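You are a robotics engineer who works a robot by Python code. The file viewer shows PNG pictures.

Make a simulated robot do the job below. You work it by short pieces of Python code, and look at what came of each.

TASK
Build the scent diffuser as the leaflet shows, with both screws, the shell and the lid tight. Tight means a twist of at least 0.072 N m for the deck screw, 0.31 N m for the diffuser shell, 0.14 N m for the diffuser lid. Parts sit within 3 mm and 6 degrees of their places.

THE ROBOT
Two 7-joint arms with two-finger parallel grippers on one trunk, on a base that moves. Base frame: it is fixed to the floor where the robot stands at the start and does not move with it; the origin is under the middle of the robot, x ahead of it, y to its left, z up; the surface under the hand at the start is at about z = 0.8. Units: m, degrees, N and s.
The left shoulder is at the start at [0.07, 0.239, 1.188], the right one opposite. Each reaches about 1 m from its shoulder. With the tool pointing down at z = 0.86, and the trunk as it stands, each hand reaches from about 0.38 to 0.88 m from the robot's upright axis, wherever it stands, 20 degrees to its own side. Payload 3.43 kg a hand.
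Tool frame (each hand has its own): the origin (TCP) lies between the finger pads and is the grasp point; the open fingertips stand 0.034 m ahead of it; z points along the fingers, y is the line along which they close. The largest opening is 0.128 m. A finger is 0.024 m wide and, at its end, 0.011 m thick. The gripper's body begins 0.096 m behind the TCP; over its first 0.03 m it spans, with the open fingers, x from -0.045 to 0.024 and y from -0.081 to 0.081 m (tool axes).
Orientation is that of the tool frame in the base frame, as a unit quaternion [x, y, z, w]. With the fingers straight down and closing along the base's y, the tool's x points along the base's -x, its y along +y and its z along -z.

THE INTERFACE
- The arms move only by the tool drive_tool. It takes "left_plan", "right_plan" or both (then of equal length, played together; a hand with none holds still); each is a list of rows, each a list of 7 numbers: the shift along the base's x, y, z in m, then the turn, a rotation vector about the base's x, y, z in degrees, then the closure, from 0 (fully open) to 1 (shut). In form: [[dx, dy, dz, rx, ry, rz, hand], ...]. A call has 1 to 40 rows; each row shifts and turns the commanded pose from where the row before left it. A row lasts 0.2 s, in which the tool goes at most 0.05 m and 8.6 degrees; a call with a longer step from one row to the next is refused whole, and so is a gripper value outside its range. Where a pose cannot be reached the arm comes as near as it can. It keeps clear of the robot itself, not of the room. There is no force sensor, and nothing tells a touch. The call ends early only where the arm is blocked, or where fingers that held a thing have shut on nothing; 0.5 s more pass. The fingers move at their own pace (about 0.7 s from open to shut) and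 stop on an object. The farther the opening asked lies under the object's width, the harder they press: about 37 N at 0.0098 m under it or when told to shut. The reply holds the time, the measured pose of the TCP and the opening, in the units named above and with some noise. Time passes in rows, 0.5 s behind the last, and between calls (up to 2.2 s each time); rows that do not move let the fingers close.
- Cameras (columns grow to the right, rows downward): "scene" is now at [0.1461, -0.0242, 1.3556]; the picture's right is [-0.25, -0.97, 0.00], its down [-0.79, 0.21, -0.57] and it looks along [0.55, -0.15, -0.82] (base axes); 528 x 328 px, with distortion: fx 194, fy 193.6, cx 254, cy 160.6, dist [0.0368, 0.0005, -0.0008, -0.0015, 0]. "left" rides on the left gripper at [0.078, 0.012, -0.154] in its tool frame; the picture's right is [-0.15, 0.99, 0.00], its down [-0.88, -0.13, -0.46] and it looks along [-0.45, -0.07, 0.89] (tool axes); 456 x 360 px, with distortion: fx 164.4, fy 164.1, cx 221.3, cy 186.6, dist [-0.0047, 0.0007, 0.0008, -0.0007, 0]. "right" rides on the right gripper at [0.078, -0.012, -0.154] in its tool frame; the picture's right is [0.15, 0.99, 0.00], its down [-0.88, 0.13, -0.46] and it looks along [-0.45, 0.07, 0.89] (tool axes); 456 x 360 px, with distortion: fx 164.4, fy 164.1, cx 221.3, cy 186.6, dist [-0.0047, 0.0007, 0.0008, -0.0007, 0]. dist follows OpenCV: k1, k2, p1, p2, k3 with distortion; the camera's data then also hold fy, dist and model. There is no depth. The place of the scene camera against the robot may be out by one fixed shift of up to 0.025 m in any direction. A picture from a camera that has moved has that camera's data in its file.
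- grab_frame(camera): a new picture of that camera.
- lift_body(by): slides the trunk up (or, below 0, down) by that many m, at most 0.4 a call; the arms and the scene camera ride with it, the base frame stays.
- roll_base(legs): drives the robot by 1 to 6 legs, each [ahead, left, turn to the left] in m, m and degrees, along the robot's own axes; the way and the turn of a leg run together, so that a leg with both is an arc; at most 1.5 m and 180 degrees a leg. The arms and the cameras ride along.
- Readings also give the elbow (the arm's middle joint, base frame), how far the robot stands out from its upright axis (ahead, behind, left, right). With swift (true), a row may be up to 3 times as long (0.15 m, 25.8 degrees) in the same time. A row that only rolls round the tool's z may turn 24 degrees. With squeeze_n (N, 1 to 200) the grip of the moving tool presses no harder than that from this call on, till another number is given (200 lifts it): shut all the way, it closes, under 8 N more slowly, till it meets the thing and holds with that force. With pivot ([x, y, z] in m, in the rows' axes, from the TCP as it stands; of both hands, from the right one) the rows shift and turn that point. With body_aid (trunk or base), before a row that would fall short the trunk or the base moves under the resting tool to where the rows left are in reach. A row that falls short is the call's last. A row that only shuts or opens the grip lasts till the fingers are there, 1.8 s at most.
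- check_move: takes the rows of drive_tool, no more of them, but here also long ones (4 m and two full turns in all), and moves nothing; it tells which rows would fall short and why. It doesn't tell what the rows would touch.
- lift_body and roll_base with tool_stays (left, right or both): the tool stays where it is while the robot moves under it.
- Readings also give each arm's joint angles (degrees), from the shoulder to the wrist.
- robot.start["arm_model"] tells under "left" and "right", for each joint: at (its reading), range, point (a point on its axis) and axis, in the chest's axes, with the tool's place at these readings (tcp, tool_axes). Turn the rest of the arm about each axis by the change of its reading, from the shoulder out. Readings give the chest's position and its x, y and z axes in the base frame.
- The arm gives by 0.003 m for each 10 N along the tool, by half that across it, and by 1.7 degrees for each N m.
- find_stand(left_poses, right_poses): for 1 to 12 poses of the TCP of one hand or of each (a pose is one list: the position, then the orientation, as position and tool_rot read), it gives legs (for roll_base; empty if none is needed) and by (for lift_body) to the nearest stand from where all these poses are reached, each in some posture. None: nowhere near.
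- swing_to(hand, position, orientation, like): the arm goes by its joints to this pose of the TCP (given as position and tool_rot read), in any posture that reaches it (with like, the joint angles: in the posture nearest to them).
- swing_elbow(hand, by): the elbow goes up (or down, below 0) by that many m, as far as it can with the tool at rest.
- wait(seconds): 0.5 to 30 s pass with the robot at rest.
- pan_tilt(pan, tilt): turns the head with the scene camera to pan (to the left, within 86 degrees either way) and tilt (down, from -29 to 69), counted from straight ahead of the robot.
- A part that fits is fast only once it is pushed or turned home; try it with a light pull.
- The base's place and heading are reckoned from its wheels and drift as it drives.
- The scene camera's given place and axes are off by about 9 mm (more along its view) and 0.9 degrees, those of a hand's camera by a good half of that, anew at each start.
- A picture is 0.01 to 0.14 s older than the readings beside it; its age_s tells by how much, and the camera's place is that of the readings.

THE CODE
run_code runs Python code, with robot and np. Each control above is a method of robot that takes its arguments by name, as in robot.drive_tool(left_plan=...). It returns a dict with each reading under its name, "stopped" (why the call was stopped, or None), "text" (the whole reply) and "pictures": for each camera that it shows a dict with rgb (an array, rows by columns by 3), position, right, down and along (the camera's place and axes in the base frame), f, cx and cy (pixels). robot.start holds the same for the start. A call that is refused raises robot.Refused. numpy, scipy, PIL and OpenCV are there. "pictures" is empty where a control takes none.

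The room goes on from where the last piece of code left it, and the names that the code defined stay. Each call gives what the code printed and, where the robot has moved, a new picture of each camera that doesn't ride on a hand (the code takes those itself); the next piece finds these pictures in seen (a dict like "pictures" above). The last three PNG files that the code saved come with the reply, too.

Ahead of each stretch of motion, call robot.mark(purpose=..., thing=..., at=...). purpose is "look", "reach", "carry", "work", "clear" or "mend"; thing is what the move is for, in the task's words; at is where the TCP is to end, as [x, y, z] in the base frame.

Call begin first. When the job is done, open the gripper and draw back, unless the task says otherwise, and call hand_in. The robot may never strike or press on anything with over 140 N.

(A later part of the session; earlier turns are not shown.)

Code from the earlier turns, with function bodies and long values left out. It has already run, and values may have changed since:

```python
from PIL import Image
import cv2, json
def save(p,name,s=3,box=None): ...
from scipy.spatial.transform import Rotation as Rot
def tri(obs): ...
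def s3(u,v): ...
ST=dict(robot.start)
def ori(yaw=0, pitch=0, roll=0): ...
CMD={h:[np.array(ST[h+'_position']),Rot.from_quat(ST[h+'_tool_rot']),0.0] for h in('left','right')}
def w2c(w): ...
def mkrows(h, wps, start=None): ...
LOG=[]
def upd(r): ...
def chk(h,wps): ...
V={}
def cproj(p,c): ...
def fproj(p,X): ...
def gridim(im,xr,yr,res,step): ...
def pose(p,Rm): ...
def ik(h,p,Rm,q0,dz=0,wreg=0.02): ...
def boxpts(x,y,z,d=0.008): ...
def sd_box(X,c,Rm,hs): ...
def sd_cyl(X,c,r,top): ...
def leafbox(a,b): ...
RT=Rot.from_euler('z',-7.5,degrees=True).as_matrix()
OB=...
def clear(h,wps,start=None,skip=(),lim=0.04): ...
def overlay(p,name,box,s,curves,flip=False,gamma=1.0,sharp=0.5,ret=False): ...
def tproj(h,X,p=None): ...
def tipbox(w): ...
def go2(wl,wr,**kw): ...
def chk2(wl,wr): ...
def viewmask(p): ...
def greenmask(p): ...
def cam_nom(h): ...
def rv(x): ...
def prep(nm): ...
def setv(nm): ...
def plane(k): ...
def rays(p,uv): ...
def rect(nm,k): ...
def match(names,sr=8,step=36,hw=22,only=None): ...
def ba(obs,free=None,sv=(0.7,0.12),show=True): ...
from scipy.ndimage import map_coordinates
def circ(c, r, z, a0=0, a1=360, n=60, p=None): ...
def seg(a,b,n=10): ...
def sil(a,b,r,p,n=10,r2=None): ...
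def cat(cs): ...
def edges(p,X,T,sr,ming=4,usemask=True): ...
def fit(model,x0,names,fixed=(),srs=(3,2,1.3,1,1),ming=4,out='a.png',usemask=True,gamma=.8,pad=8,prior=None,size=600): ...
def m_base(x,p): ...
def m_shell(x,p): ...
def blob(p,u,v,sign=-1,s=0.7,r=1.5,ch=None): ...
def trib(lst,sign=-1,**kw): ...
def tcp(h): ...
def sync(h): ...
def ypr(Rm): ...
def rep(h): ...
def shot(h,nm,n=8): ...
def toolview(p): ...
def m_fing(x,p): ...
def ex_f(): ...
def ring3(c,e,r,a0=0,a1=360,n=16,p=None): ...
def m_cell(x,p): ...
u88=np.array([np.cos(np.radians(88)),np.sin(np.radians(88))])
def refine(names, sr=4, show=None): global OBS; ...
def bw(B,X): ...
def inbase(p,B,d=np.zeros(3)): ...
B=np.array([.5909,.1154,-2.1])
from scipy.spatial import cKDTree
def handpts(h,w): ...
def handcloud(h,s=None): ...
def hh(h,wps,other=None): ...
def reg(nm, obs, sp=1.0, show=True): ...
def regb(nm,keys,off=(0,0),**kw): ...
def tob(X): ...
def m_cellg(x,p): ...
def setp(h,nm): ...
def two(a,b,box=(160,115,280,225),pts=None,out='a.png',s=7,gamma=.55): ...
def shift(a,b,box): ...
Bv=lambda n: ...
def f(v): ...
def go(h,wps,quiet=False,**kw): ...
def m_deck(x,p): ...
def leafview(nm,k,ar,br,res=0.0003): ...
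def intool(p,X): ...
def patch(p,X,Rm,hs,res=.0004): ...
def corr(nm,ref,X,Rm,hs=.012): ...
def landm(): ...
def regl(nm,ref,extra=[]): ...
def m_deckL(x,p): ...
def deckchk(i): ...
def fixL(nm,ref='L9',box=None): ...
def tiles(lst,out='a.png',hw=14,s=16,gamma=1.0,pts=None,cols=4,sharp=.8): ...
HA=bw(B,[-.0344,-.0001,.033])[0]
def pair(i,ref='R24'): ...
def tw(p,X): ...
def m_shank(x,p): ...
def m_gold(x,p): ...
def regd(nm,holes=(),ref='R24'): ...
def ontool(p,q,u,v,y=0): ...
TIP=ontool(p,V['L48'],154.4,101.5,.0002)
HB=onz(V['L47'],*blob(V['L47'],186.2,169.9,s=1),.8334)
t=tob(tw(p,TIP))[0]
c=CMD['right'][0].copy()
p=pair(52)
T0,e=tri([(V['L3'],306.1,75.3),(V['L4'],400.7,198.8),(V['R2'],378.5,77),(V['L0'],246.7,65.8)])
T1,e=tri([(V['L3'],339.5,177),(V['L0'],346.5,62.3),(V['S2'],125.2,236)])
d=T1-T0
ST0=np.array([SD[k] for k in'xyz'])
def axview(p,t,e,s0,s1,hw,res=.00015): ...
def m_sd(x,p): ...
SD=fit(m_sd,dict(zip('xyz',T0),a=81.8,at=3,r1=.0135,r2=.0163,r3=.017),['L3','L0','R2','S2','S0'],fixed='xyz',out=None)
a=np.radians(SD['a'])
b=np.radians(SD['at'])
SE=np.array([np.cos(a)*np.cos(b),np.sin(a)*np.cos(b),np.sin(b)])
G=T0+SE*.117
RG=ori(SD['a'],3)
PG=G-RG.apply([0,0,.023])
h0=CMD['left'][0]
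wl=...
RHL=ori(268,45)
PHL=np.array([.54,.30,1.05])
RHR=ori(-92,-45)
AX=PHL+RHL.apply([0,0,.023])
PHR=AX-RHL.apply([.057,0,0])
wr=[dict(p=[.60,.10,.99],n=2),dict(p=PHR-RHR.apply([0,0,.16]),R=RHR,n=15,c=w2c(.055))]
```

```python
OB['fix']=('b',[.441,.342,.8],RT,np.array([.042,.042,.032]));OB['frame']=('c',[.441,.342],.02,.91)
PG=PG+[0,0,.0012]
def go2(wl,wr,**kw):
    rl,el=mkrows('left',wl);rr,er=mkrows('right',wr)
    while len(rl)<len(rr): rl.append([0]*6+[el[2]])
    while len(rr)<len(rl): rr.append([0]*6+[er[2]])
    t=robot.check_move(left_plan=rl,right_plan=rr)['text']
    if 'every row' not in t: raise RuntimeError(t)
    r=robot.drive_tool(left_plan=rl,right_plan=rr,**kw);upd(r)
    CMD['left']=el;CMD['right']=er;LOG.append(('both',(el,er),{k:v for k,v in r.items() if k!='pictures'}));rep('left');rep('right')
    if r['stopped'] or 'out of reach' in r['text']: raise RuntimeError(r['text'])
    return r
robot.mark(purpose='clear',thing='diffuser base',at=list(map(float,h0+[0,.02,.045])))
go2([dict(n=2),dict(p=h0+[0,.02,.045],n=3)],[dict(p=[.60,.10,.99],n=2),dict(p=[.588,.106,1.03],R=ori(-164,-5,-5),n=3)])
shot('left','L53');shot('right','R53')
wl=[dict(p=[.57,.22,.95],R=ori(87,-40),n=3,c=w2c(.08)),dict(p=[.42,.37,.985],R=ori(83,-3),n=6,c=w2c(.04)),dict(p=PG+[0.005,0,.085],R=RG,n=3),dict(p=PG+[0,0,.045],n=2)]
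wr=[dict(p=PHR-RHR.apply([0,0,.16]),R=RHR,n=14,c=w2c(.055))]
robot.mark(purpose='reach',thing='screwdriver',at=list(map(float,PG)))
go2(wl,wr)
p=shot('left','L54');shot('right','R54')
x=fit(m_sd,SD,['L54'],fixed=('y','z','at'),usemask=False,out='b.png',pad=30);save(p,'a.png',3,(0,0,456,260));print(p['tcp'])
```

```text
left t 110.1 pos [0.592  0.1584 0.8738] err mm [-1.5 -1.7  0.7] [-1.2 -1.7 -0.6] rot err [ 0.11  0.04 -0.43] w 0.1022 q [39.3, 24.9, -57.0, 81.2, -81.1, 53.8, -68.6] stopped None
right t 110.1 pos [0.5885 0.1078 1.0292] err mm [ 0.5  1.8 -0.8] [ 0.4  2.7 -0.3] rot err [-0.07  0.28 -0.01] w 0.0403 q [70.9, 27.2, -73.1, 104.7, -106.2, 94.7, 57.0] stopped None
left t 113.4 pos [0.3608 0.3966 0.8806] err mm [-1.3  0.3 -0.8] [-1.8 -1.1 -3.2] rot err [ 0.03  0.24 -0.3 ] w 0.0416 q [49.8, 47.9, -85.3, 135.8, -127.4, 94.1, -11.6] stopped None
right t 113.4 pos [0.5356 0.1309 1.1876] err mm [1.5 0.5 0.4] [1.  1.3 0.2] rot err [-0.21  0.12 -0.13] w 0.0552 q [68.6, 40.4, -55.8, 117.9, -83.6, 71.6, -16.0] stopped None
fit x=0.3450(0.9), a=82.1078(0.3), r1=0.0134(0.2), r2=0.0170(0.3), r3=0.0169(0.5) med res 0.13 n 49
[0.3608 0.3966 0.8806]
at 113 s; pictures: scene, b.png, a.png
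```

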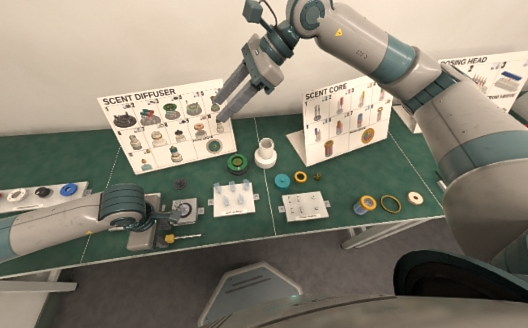

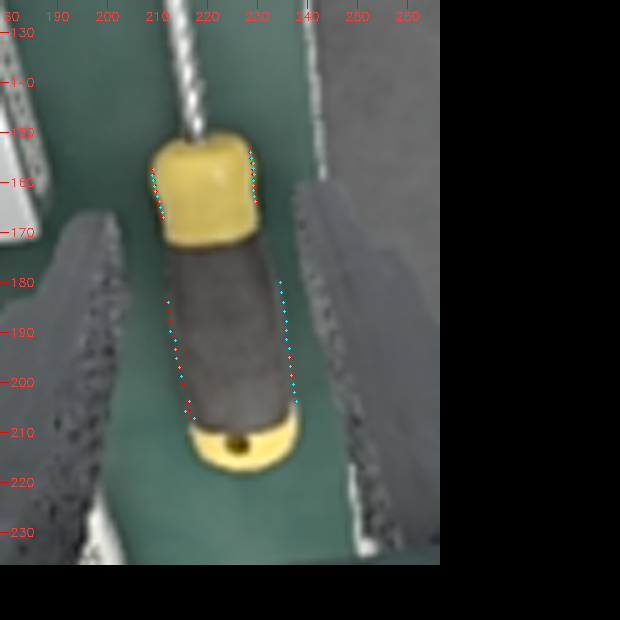

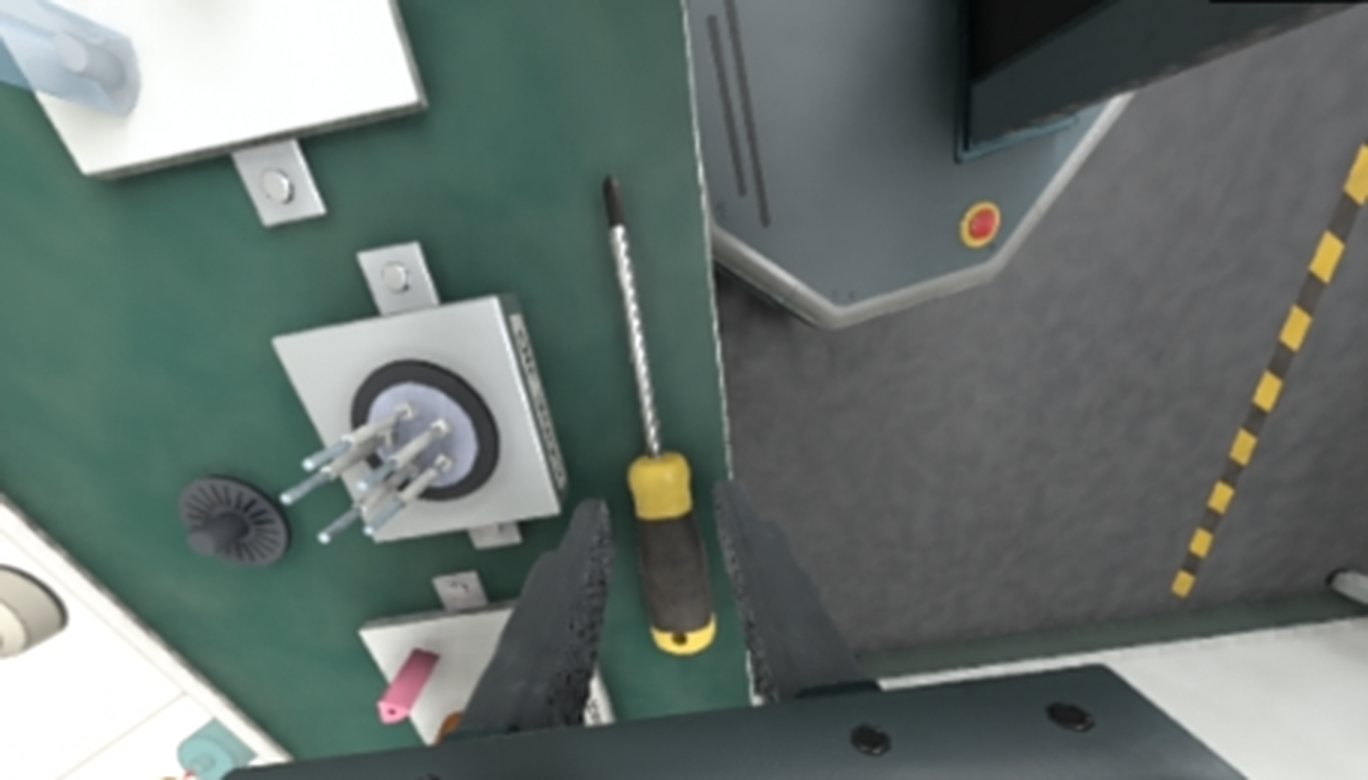

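```python
sync('left');PG[0]=.3611
go('left',[dict(p=PG+[0,0,.008],R=ori(82.3,3),n=2),dict(p=PG,n=2)])
go('left',[dict(c=1,n=1)],squeeze_n=35)
p=shot('left','L55');save(p,'a.png',3,(0,0,456,260));PG0=[p['tcp'].copy(),Rot.from_matrix(p['Rt'])]
x=fit(m_sd,SD,['L55'],fixed=('y','z','at'),usemask=False,out=None)
print(intool(p,T0),intool(p,T0+SE*.117),intool(p,T0+SE*.2))
wl=[dict(p=PG+[0,0,.03],n=2),dict(p=PG+[0.0,0,.12],n=3),dict(p=[.39,.39,1.01],R=ori(96,3),n=2),dict(p=[.46,.35,1.05],R=ori(180,10),n=10),dict(p=PHL,R=RHL,n=12)]
clear('left',wl);hh('left',wl);chk('left',wl)
```

```text
left t 114.6 pos [0.3602 0.3961 0.8373] err mm [-0.9 -0.1  0.9] [-0.2 -1.   0.3] rot err [-0.    0.25  0.  ] w 0.0416 q [46.2, 47.2, -87.2, 131.1, -132.3, 90.2, -13.7] stopped None
left t 115.1 pos [0.3617 0.3956 0.8376] err mm [ 0.6 -0.6  1.2] [-0.4 -1.1  0.5] rot err [ 0.07  0.01 -0.03] w 0.0265 q [46.2, 47.1, -87.3, 131.2, -132.7, 90.4, -13.5] stopped None
fit x=0.3442(0.6), a=81.2651(0.2), r1=0.0125(0.2), r2=0.0166(0.3), r3=0.0156(0.4) med res 0.1 n 46
[[ 0.1165 -0.0007  0.0249]] [[-0.0005 -0.0003  0.0254]] [[-0.0835  0.      0.0258]]
left 29 rows; near: {'fix': (0.03, 'finger', 0), 'table': (0.009, 'finger', 0), 'frame': (0.028, 'body', 0)}
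hand-hand [0.204 0.202 0.202 0.202 0.193 0.163 0.141 0.123 0.113 0.107 0.1   0.102
 0.11  0.121 0.115 0.113 0.114 0.116 0.116 0.119 0.125 0.132 0.137 0.145
 0.154 0.164 0.168 0.168 0.168]
29 every row is in reach
at 115 s; pictures: scene, a.png
```

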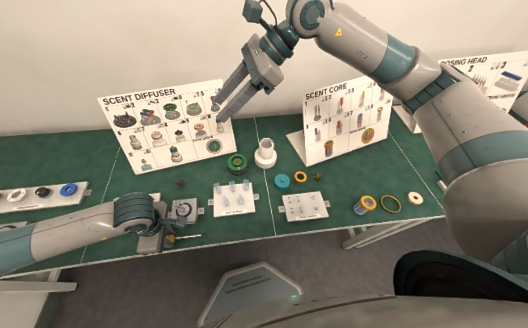

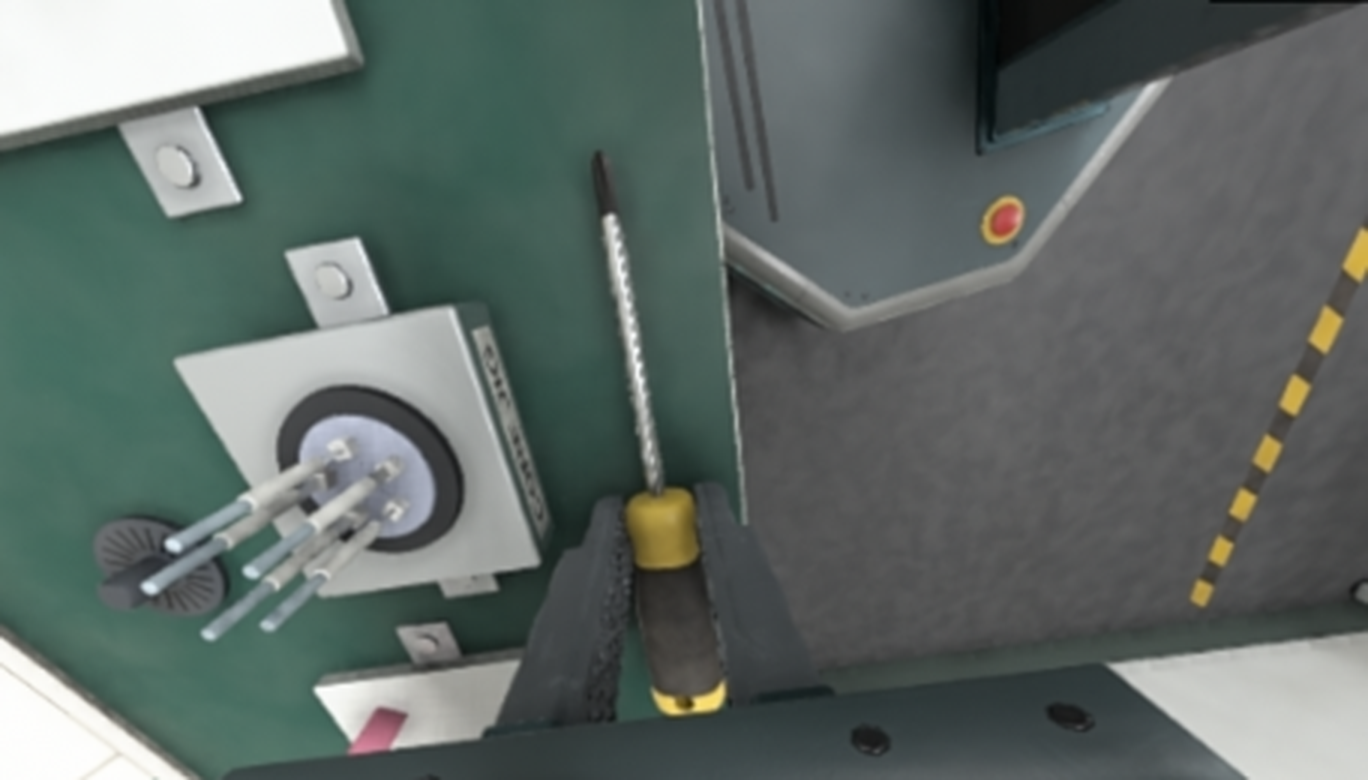

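```python
robot.mark(purpose='carry',thing='screwdriver',at=list(map(float,PHL)))
go('left',wl)
pl=shot('left','L56');pr=shot('right','R56');ps=shot('scene','S56')
axp=tw(pl,[[x_,-.0003,.0253] for x_ in np.linspace(.1165,-.0905,24)])
for n,o in(('L56','a.png'),('R56','b.png')): overlay(V[n],o,(120,30,330,260),5,[fproj(V[n],axp)])
overlay(ps,'c.png',(80,0,290,170),6,[fproj(ps,axp)])
```

```text
left t 121.4 pos [0.5401 0.2962 1.0511] err mm [ 0.1 -3.8  1.1] [ 1.  -2.4 -0.2] rot err [0.02 0.22 0.06] w 0.0265 q [59.8, 49.8, -66.0, 112.2, -80.1, 60.8, 139.6] stopped None
at 121 s; pictures: scene, a.png, b.png, c.png
```

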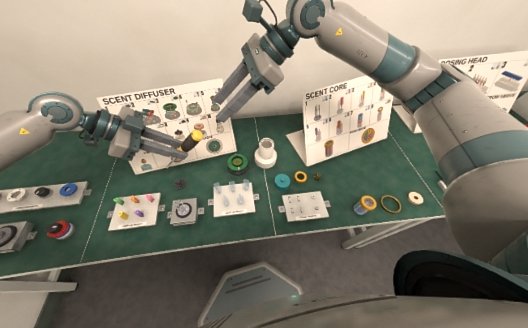

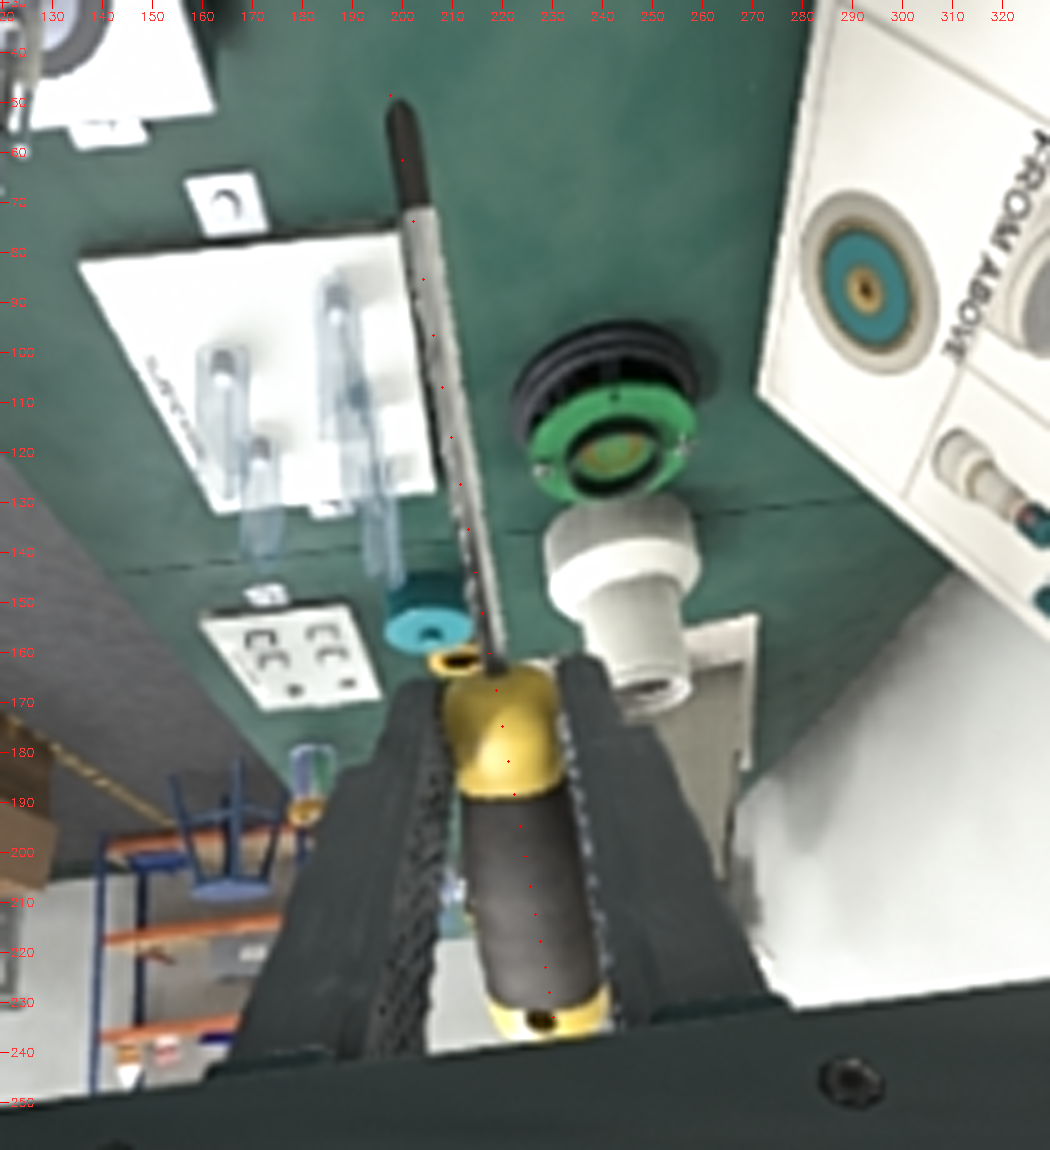

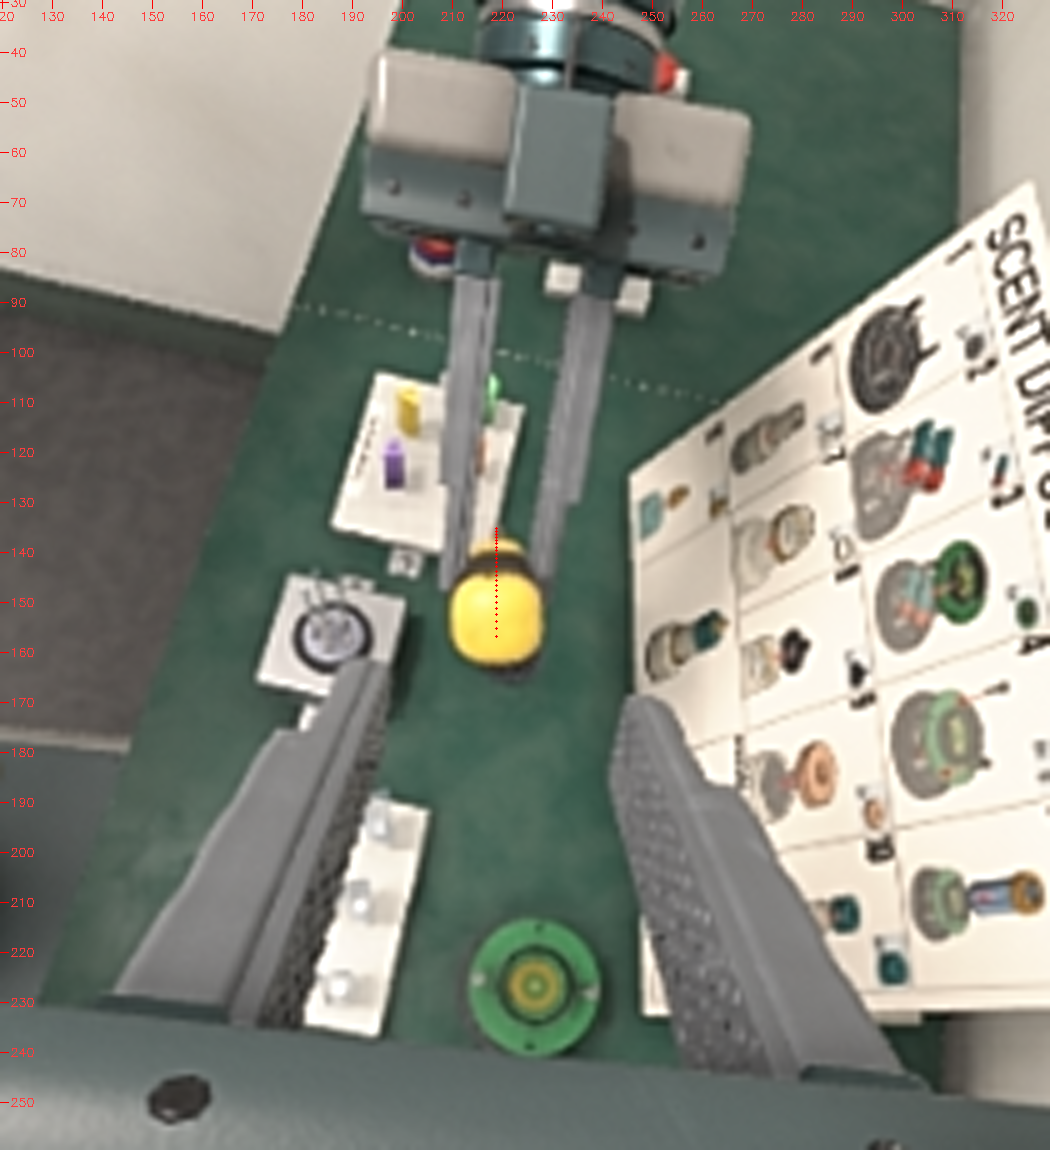

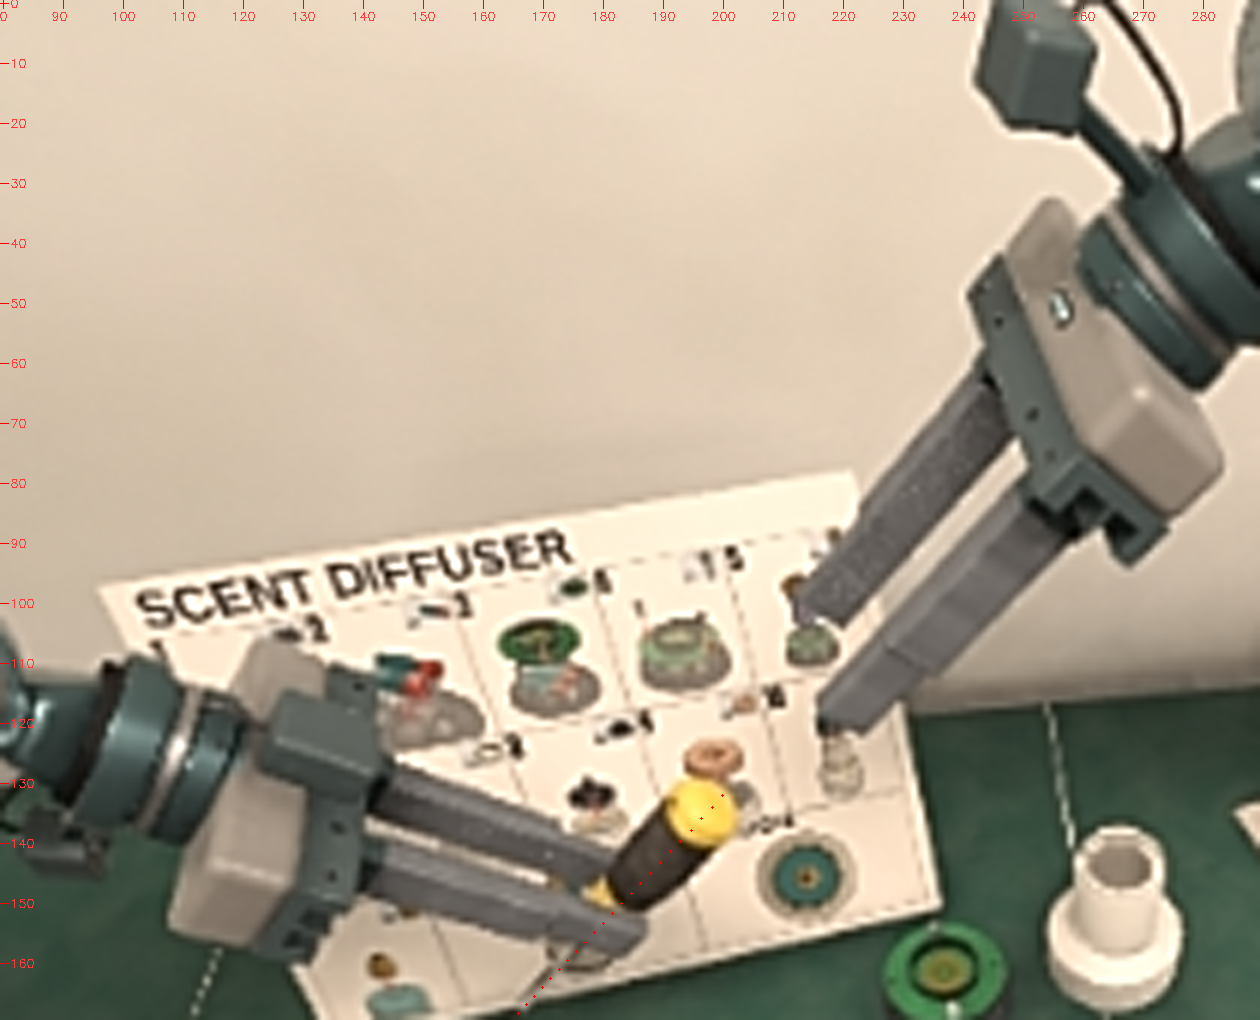

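```python
def sdax(x):
    t=np.array([x['x'],x['y'],x['z']]);a=np.radians(x['a']);b=np.radians(x['at']);return t,np.array([np.cos(a)*np.cos(b),np.sin(a)*np.cos(b),np.sin(b)])
def sq(c,e,side,r,p,a0,a1,n=16,k=2.5):
    d=np.cross(e,side);d/=np.linalg.norm(d);d*=np.sign((p['position']-c)@d);s=np.cross(e,d);a=np.radians(np.linspace(a0,a1,n))[:,None]
    f=lambda a:c+r*(np.cos(a)*d+np.sin(a)*s)/(np.abs(np.cos(a))**k+np.abs(np.sin(a))**k)**(1/k);T=f(a+1e-3)-f(a);return f(a),T/np.linalg.norm(T,axis=1)[:,None]
tp,e=tri([(pl,199.4,49.6),(ps,*fproj(ps,axp[0])[0])])
tiles([('S56',axp[2]),('S56',axp[19]),('R56',axp[19])],pts=[axp],hw=20,s=14)
refine(['S56','R56','L56','L54','R54'],show=['left','right','scene','S56','R56','L56'])
```

```text
left [ 0.33  1.38  3.95 -0.29  0.18  0.64  0.24] +- [0.19 0.26 0.35 0.04 0.04 0.04 0.08] 
right [ 0.17 -0.04  1.32  0.02  0.35  0.5   0.01] +- [0.19 0.28 0.39 0.04 0.03 0.04 0.08] 
scene [-7.1  -3.46 -6.45 -0.99  0.14 -0.09  0.21] +- [0.47 0.58 0.96 0.06 0.05 0.05 0.13] 
L56 [-0.26  0.21 -0.66 -0.02  0.05  0.03] +- [0.29 0.31 0.26 0.05 0.05 0.05] (47, 0.07)
R56 [ 0.12  0.15 -0.11 -0.06 -0.05  0.  ] +- [0.31 0.3  0.3  0.04 0.04 0.04] (75, 0.07)
S56 [-0.06  0.1   0.05 -0.01  0.   -0.01] +- [0.35 0.33 0.31 0.04 0.04 0.04] (178, 0.1)
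at 121 s; pictures: a.png
```

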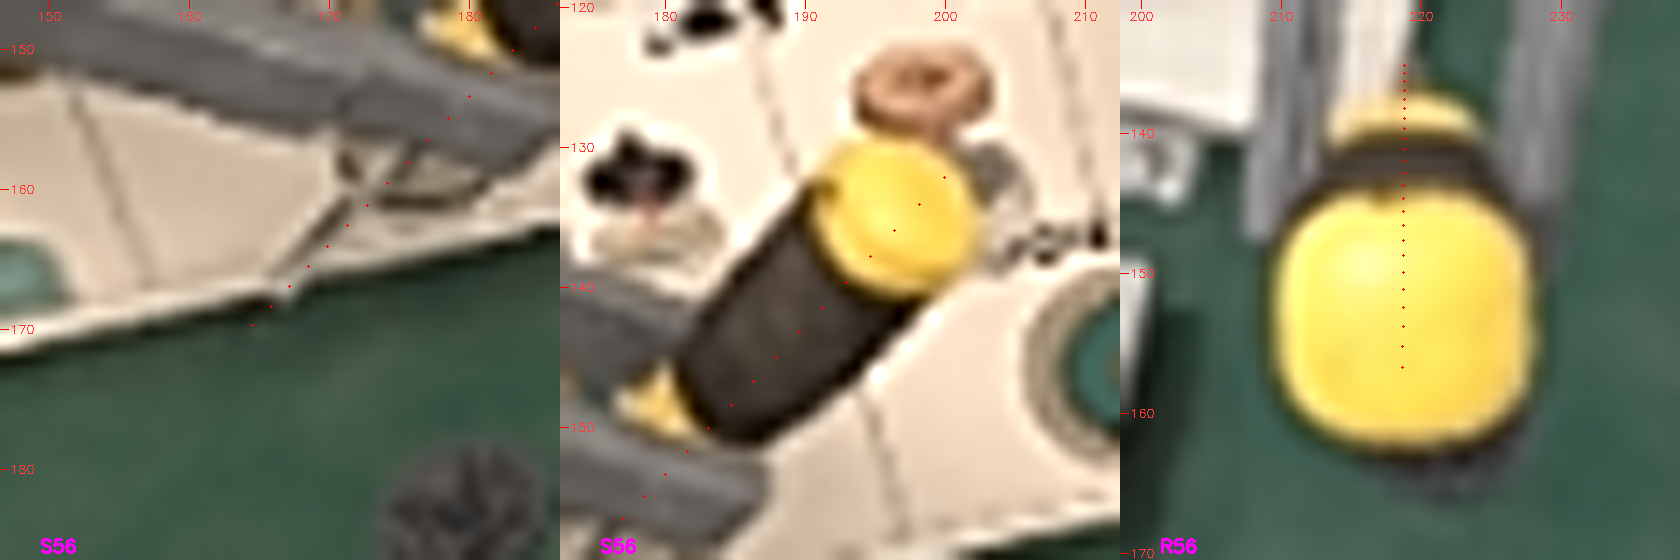

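```python
pl=V['L56'];A0=tw(pl,[.1155,.0012,.0245])[0];A1=tw(pl,[-.09,-.0008,.0245])[0];e=(A1-A0)/np.linalg.norm(A1-A0)
def align(Rm,z):
    z0=Rm.apply([0,0,1]);v=np.cross(z0,z);return Rot.from_rotvec(v/np.linalg.norm(v)*np.arcsin(np.linalg.norm(v)))*Rm
PHR=A0+e*.171;RH2=align(RHR,-e)
CMD['right']=[V['R56']['tcp'].copy(),Rot.from_matrix(V['R56']['Rt']),CMD['right'][2]]
wr=[dict(p=PHR+e*.08,R=RH2,n=3),dict(p=PHR+e*.015,n=3,c=w2c(.046)),dict(p=PHR,n=2)];sync('left');hh('right',wr)
robot.mark(purpose='reach',thing='screwdriver',at=list(map(float,PHR)))
go('right',wr)
pl=shot('left','L57');pr=shot('right','R57');ps=shot('scene','S57')
axp=tw(pr,[[0,0,z] for z in np.linspace(.171,-.036,24)])
for n,o in(('L57','a.png'),('R57','b.png')): overlay(V[n],o,(170,110,270,240),8,[fproj(V[n],axp)])
overlay(ps,'c.png',(140,90,240,180),10,[fproj(ps,axp)])
```

```text
hand-hand [0.138 0.112 0.087 0.065 0.044 0.024 0.016 0.009]
right t 123.5 pos [0.5365 0.2394 1.0709] err mm [-1.1 -0.5 -1.5] [-2.   0.9 -1.7] rot err [0.06 0.04 0.38] w 0.0454 q [60.2, 28.0, -64.8, 113.1, -101.7, 64.4, -13.1] stopped None
at 123 s; pictures: scene, a.png, b.png, c.png
```

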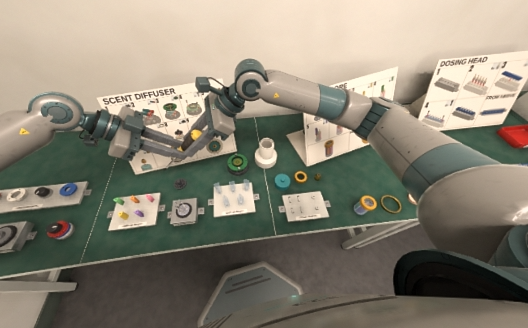

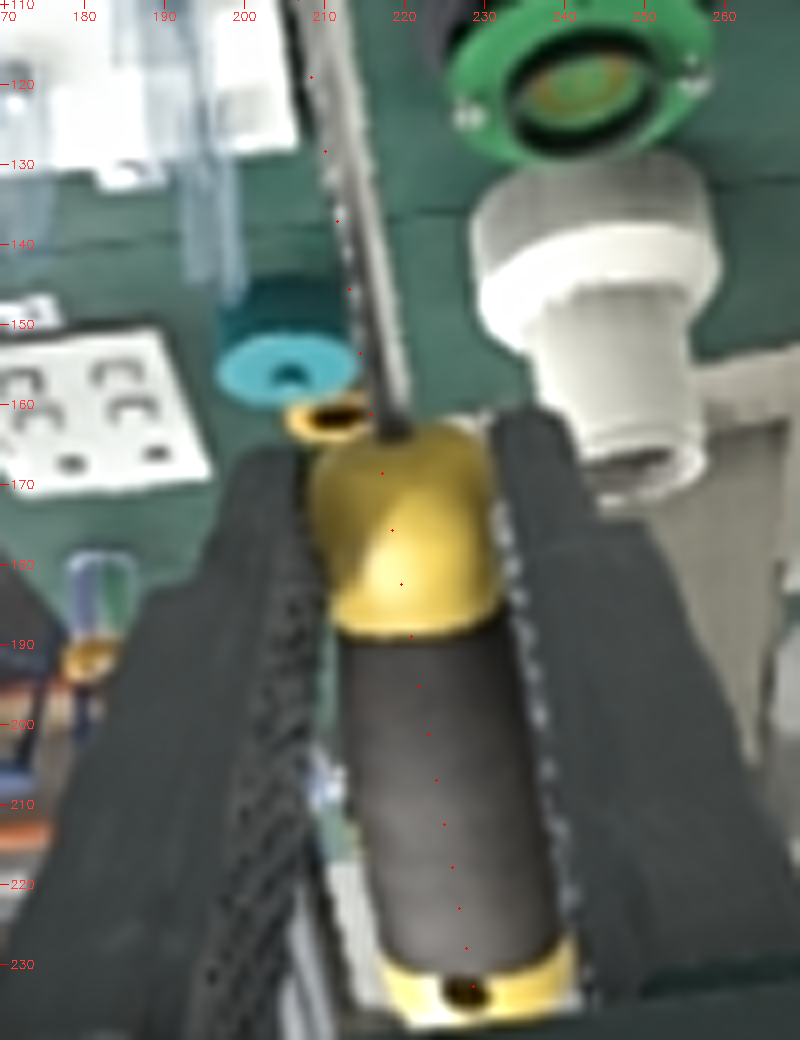

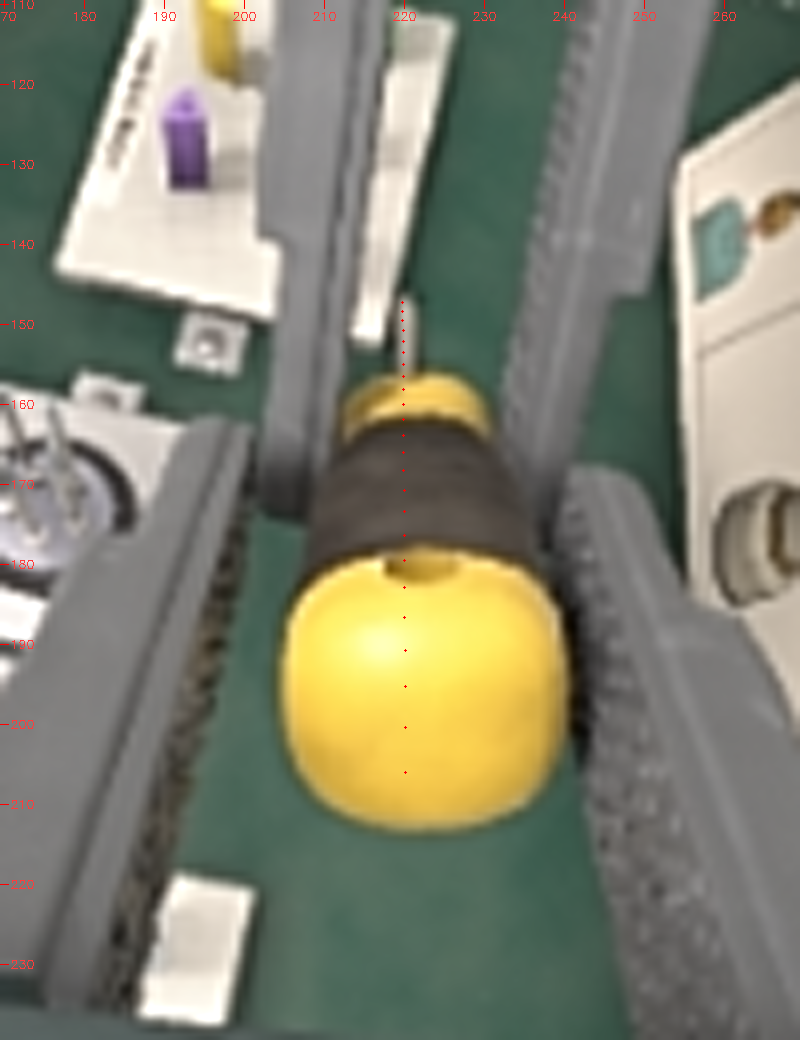

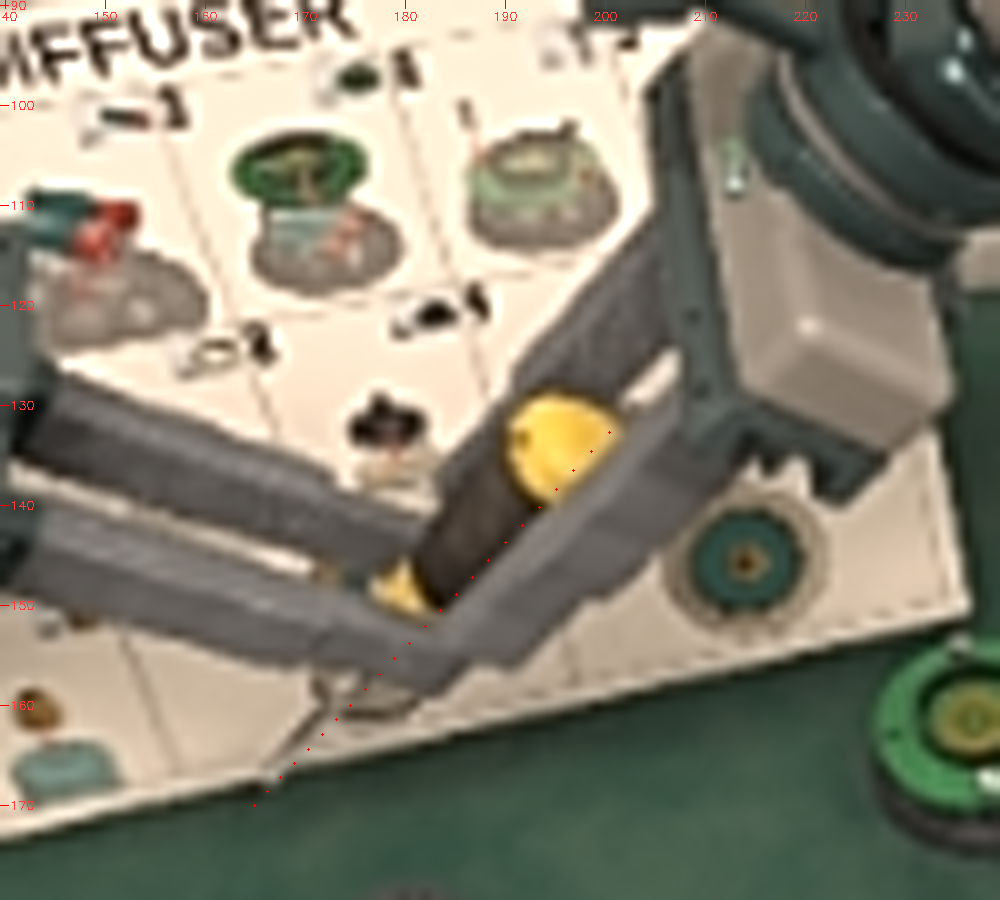

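```python
def vedge(p,u,v,r=2):
    s=np.arange(-r-.7,r+.71,.05);I=np.stack([np.mean([map_coordinates(p['flt'][...,c],[v+s,u+du+0*s],order=3) for du in(-.5,0,.5)],0) for c in range(3)],1);G=np.linalg.norm(I[28:]-I[:-28],axis=1);return u,v+s[14:-14][G.argmax()]
refine(['S57','R57','L57','S56','R56','L56'],show=['R57','L57'])
Q=[]
for a,b,r_ in(((203.3,71.2),(220.3,146),.003),((221.5,188.8),(221.4,161.7),.0130),((225,231.2),(226,178.2),.0169)):
    X,e_=tri([(pl,*vedge(pl,*a)),(pr,*vedge(pr,*b))]);Q.append(intool(pr,X)[0]-[r_,0,0]);print(Q[-1],np.round(e_,4),intool(pl,X))
tv=toolview(pr)
def m_cap(x,p): return [sq(np.array([x['x'],x['y'],x['z']]),np.array([0,0,1.]),np.array([np.sin(np.radians(x['a'])),np.cos(np.radians(x['a'])),0]),x['r'],p,-100,100,50,x['ak'])]
cp=fit(m_cap,dict(x=Q[2][0],y=.002,z=Q[2][2],a=0,r=.017,ak=2.5),[tv],fixed=('z',),usemask=False)
def m_cap2(x,p): return [sq(np.array([x['x'],x['y'],x['z']]),np.array([0,0,1.]),np.array([0,1.,0]),x['r'],p,-55,55,30,x['ak'])]
cp2=fit(m_cap2,dict(x=Q[1][0],y=.002,z=Q[1][2],r=.013,ak=cp['ak']),[tv],fixed=('z','ak','r'),usemask=False,out='b.png',srs=(1.5,1,1))
```

```text
L57 [-0.59 -0.76 -0.57 -0.07  0.    0.03] +- [0.27 0.27 0.24 0.05 0.05 0.05] (49, 0.09)
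R57 [ 0.38  0.62 -0.07 -0.04 -0.04 -0.06] +- [0.28 0.27 0.26 0.04 0.04 0.04] (62, 0.07)
[0.0018 0.0012 0.1553] [0.001 0.001] [[0.0999 0.0001 0.0214]]
[0.0003 0.0004 0.0435] [0.0005 0.0005] [[-0.0118 -0.0012  0.0129]]
[ 0.0016 -0.0006 -0.0181] [0.0033 0.0033] [[-0.0734 -0.0026  0.0079]]
fit x=0.0014(0.2), y=0.0022(0.1), a=7.5967(2.9), r=0.0167(0.1), ak=2.4447(0.1) med res 0.12 n 55
fit x=0.0007(0.1), y=0.0025(0.2) med res 0.15 n 32
at 123 s; pictures: a.png, b.png
```

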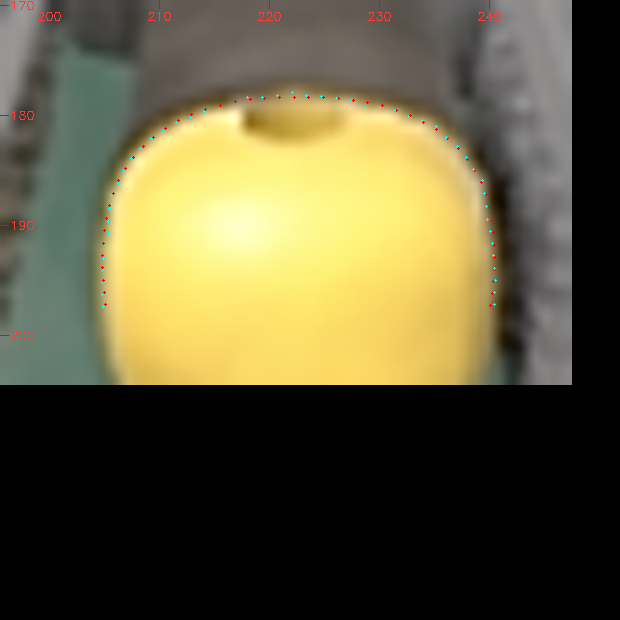

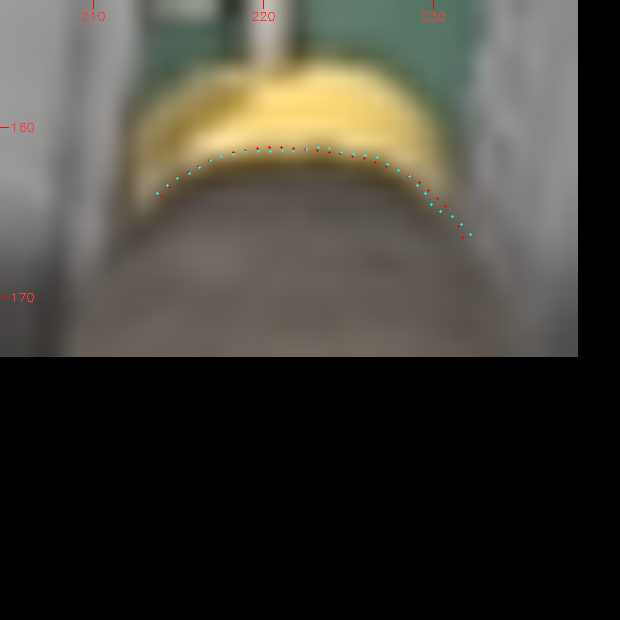

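```python
sync('right');Rr=CMD['right'][1]
go('right',[dict(p=CMD['right'][0]+Rr.apply([.0011,.0021,0]),n=2,c=w2c(.041)),dict(c=1,n=1)],squeeze_n=25)
assert .031<ST['right_width']<.037
shot('right','R58');print(shift('R57','R58',(203,172,243,216)))
go('left',[dict(c=w2c(.05),n=1)])
pr=shot('right','R59');pl=shot('left','L59');print(shift('R57','R59',(203,172,243,216)),shift('R57','R59',(211,143,233,166)))
tv=toolview(pr);cp=fit(m_cap,dict(cp,x=0,y=0),[tv],fixed=('z','r'),usemask=False,out=None)
axp=tw(pr,[[0,0,z] for z in np.linspace(.171,-.036,24)]);overlay(pr,'b.png',(170,110,270,240),8,[fproj(pr,axp)])
```

```text
right t 124.9 pos [0.5397 0.2409 1.0713] err mm [ 1.1  0.7 -0.3] [0.8 1.2 0.4] rot err [-0.16  0.    0.01] w 0.033 q [60.5, 27.7, -64.7, 112.5, -101.4, 64.6, -13.5] stopped None
(array([-1.65,  1.21]), 0.869)
left t 126.0 pos [0.54   0.2984 1.0502] err mm [-0.   2.2 -0.9] [ 1.1  0.9 -1.3] rot err [-0.21  0.01  0.06] w 0.0505 q [59.7, 49.8, -65.9, 112.3, -80.2, 60.6, 139.7] stopped None
(array([-1.63,  1.21]), 0.873) (array([-1.82,  0.65]), 0.805)
fit x=-0.0004(0.2), y=-0.0000(0.1), a=13.5838(3.2), ak=2.4694(0.1) med res 0.22 n 45
at 126 s; pictures: scene, b.png
```

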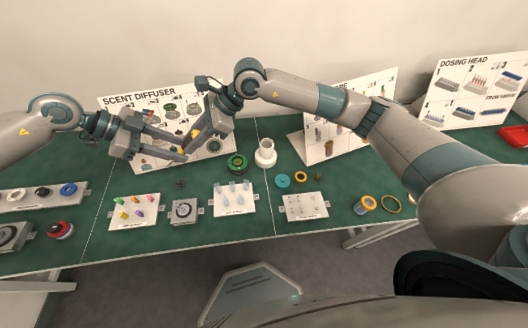

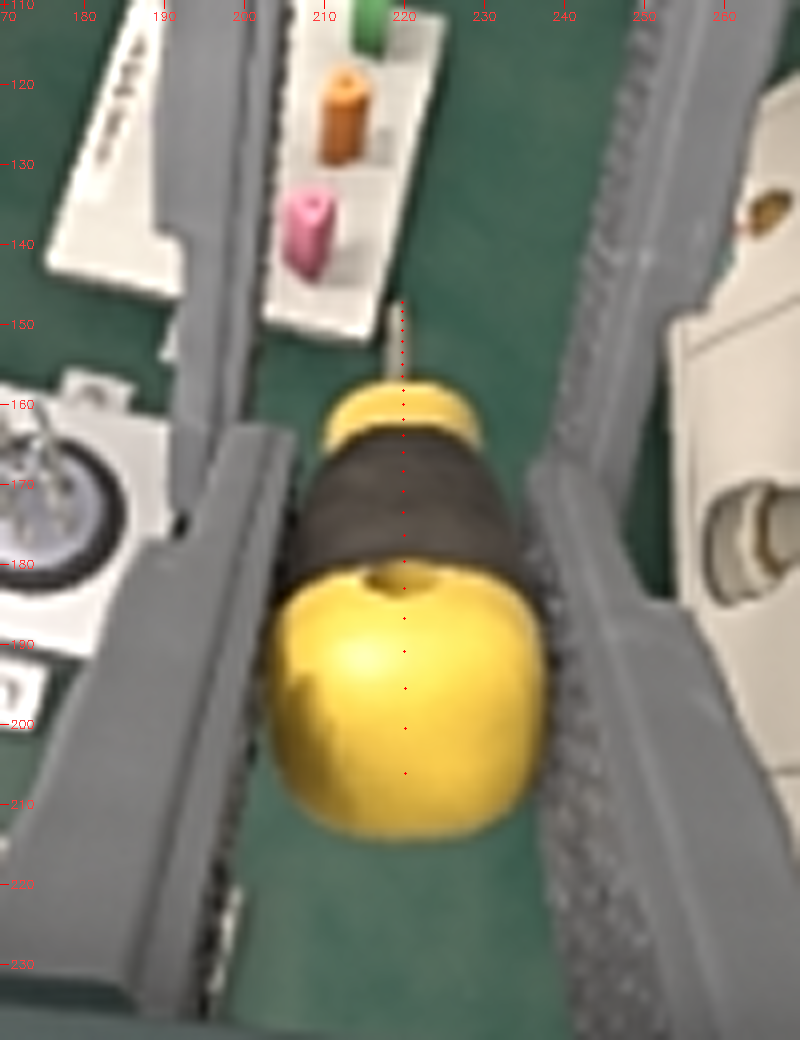

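```python
HO=dict(L=(V['L59']['tcp'].copy(),V['L59']['Rt'].copy()),R=(V['R59']['tcp'].copy(),V['R59']['Rt'].copy()))
sync('left');sync('right')
HOLD2=np.r_[B[:2]+.0175*u88,.8322];RL2=ori(268,50)
wl=[dict(p=CMD['left'][0]+[0,.012,.008],n=1),dict(p=[.56,.31,1.02],n=3,c=w2c(.08)),dict(p=[.592,.22,.92],R=RL2,n=5,c=w2c(.104)),dict(p=HOLD2+[0.001,.025,.035],n=3),dict(p=HOLD2+[0,0,.010],n=2)]
wr=[dict(p=[.541,.20,1.085],R=ori(-86,-32),n=2),dict(p=[*HA[:2],1.075],R=ori(-66),n=6),dict(p=[*HA[:2],1.04],R=ori(-42),n=6)]
clear('left',wl+[dict(p=HOLD2)]);clear('right',wr)
rl,_=mkrows('left',wl);rr,_=mkrows('right',wr);a=list(CMD['left']);b=list(CMD['right']);o=[]
for l_,r_ in zip(rl,rr):
    a=[a[0]+l_[:3],Rot.from_rotvec(np.radians(l_[3:6]))*a[1],l_[6]];b=[b[0]+r_[:3],Rot.from_rotvec(np.radians(r_[3:6]))*b[1],w2c(.033)]
    sdp=b[0]+b[1].apply([[0,0,z] for z in np.linspace(0,.171,30)]);o.append((cKDTree(handcloud('left',a)).query(np.vstack([sdp,handcloud('right',b)]))[0].min(),sdp[-1,2]))
print(np.round(o,3).T)
```

```text
left 15 rows; near: {'sleeves': (0.022, 'body', 14), 'leafL': (0.009, 'finger', 14), 'asm': (0.005, 'finger', 12), 'sltray': (0.019, 'finger', 14), 'table': (0.001, 'finger', 14), 'holder': (0.032, 'cam', 14)}
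right 14 rows; near: {}
[[0.03  0.044 0.057 0.075 0.075 0.078 0.083 0.091 0.073 0.053 0.037 0.031
  0.028 0.025]
 [0.944 0.94  0.931 0.922 0.916 0.91  0.906 0.904 0.898 0.892 0.886 0.881
  0.875 0.869]]
at 126 s; pictures: none, as the robot has not moved
```

```python
robot.mark(purpose='carry',thing='screwdriver (left hand: diffuser base)',at=[float(HA[0]),float(HA[1]),1.04])
go2(wl,wr)
pl=shot('left','L60');pr=shot('right','R60')
refine(['R56','L56','R60','L60','R53','L53','R54'],show=['R60','L60','R53','L53'])
def m_asm(x,p):
    c=(x['x'],x['y']);el=np.degrees(np.arctan2(p['position'][2]-.833,np.linalg.norm(p['position'][:2]-c)))
    return [circ(c,.0403,x['z'],*((-110,110) if el<40 else(0,360)),40,p)]+([circ(c,.0143,x['z'],n=24)] if el>50 else[])
for n in(['R53'],['R56'],['L53'],['L60'],['R60'],['R53','L53','R56','L56','R54','L60']): x=fit(m_asm,dict(x=B[0],y=B[1],z=.8333),n,fixed=('z',) if len(n)==1 else(),srs=(1.5,1,1),out=None)
save(pl,'a.png',3,(0,0,456,260));save(pr,'b.png',3,(0,0,456,260))
```

```text
left t 129.9 pos [0.5924 0.1314 0.8422] err mm [ 0.9 -2.4 -0. ] [-0.5 -3.3 -1.8] rot err [-0.02  0.18 -0.17] w 0.1039 q [47.4, 23.3, -71.9, 80.2, -87.2, 47.7, 122.2] stopped None
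right t 129.9 pos [0.5578 0.1164 1.0404] err mm [ 1.3 -1.   0.4] [ 0.1 -0.8  0. ] rot err [ 0.13  0.32 -0.04] w 0.033 q [79.1, 25.0, -82.8, 106.3, -98.6, 95.1, -57.5] stopped None
L53 [-0.02 -0.2  -0.45 -0.02 -0.04  0.03] +- [0.28 0.27 0.28 0.04 0.04 0.04] (36, 0.16)
L60 [-1.17 -0.53 -0.77 -0.02  0.04  0.02] +- [0.29 0.35 0.29 0.07 0.07 0.07] (4, 0.22)
R53 [ 0.6   0.3   0.65  0.03  0.   -0.01] +- [0.28 0.24 0.23 0.04 0.05 0.03] (51, 0.13)
R60 [ 0.12 -0.36  0.39 -0.07  0.06 -0.11] +- [0.26 0.22 0.2  0.04 0.05 0.03] (43, 0.11)
fit x=0.5916(0.2), y=0.1173(0.2) med res 0.19 n 63
fit x=0.5916(0.3), y=0.1176(0.3) med res 0.1 n 37
fit x=0.5915(0.2), y=0.1172(0.2) med res 0.33 n 60
fit x=0.5914(0.2), y=0.1163(0.2) med res 0.1 n 38
fit x=0.5915(0.2), y=0.1174(0.2) med res 0.1 n 47
fit x=0.5916(0.1), y=0.1177(0.1), z=0.8339(0.1) med res 0.2 n 269
at 130 s; pictures: scene, a.png, b.png
```

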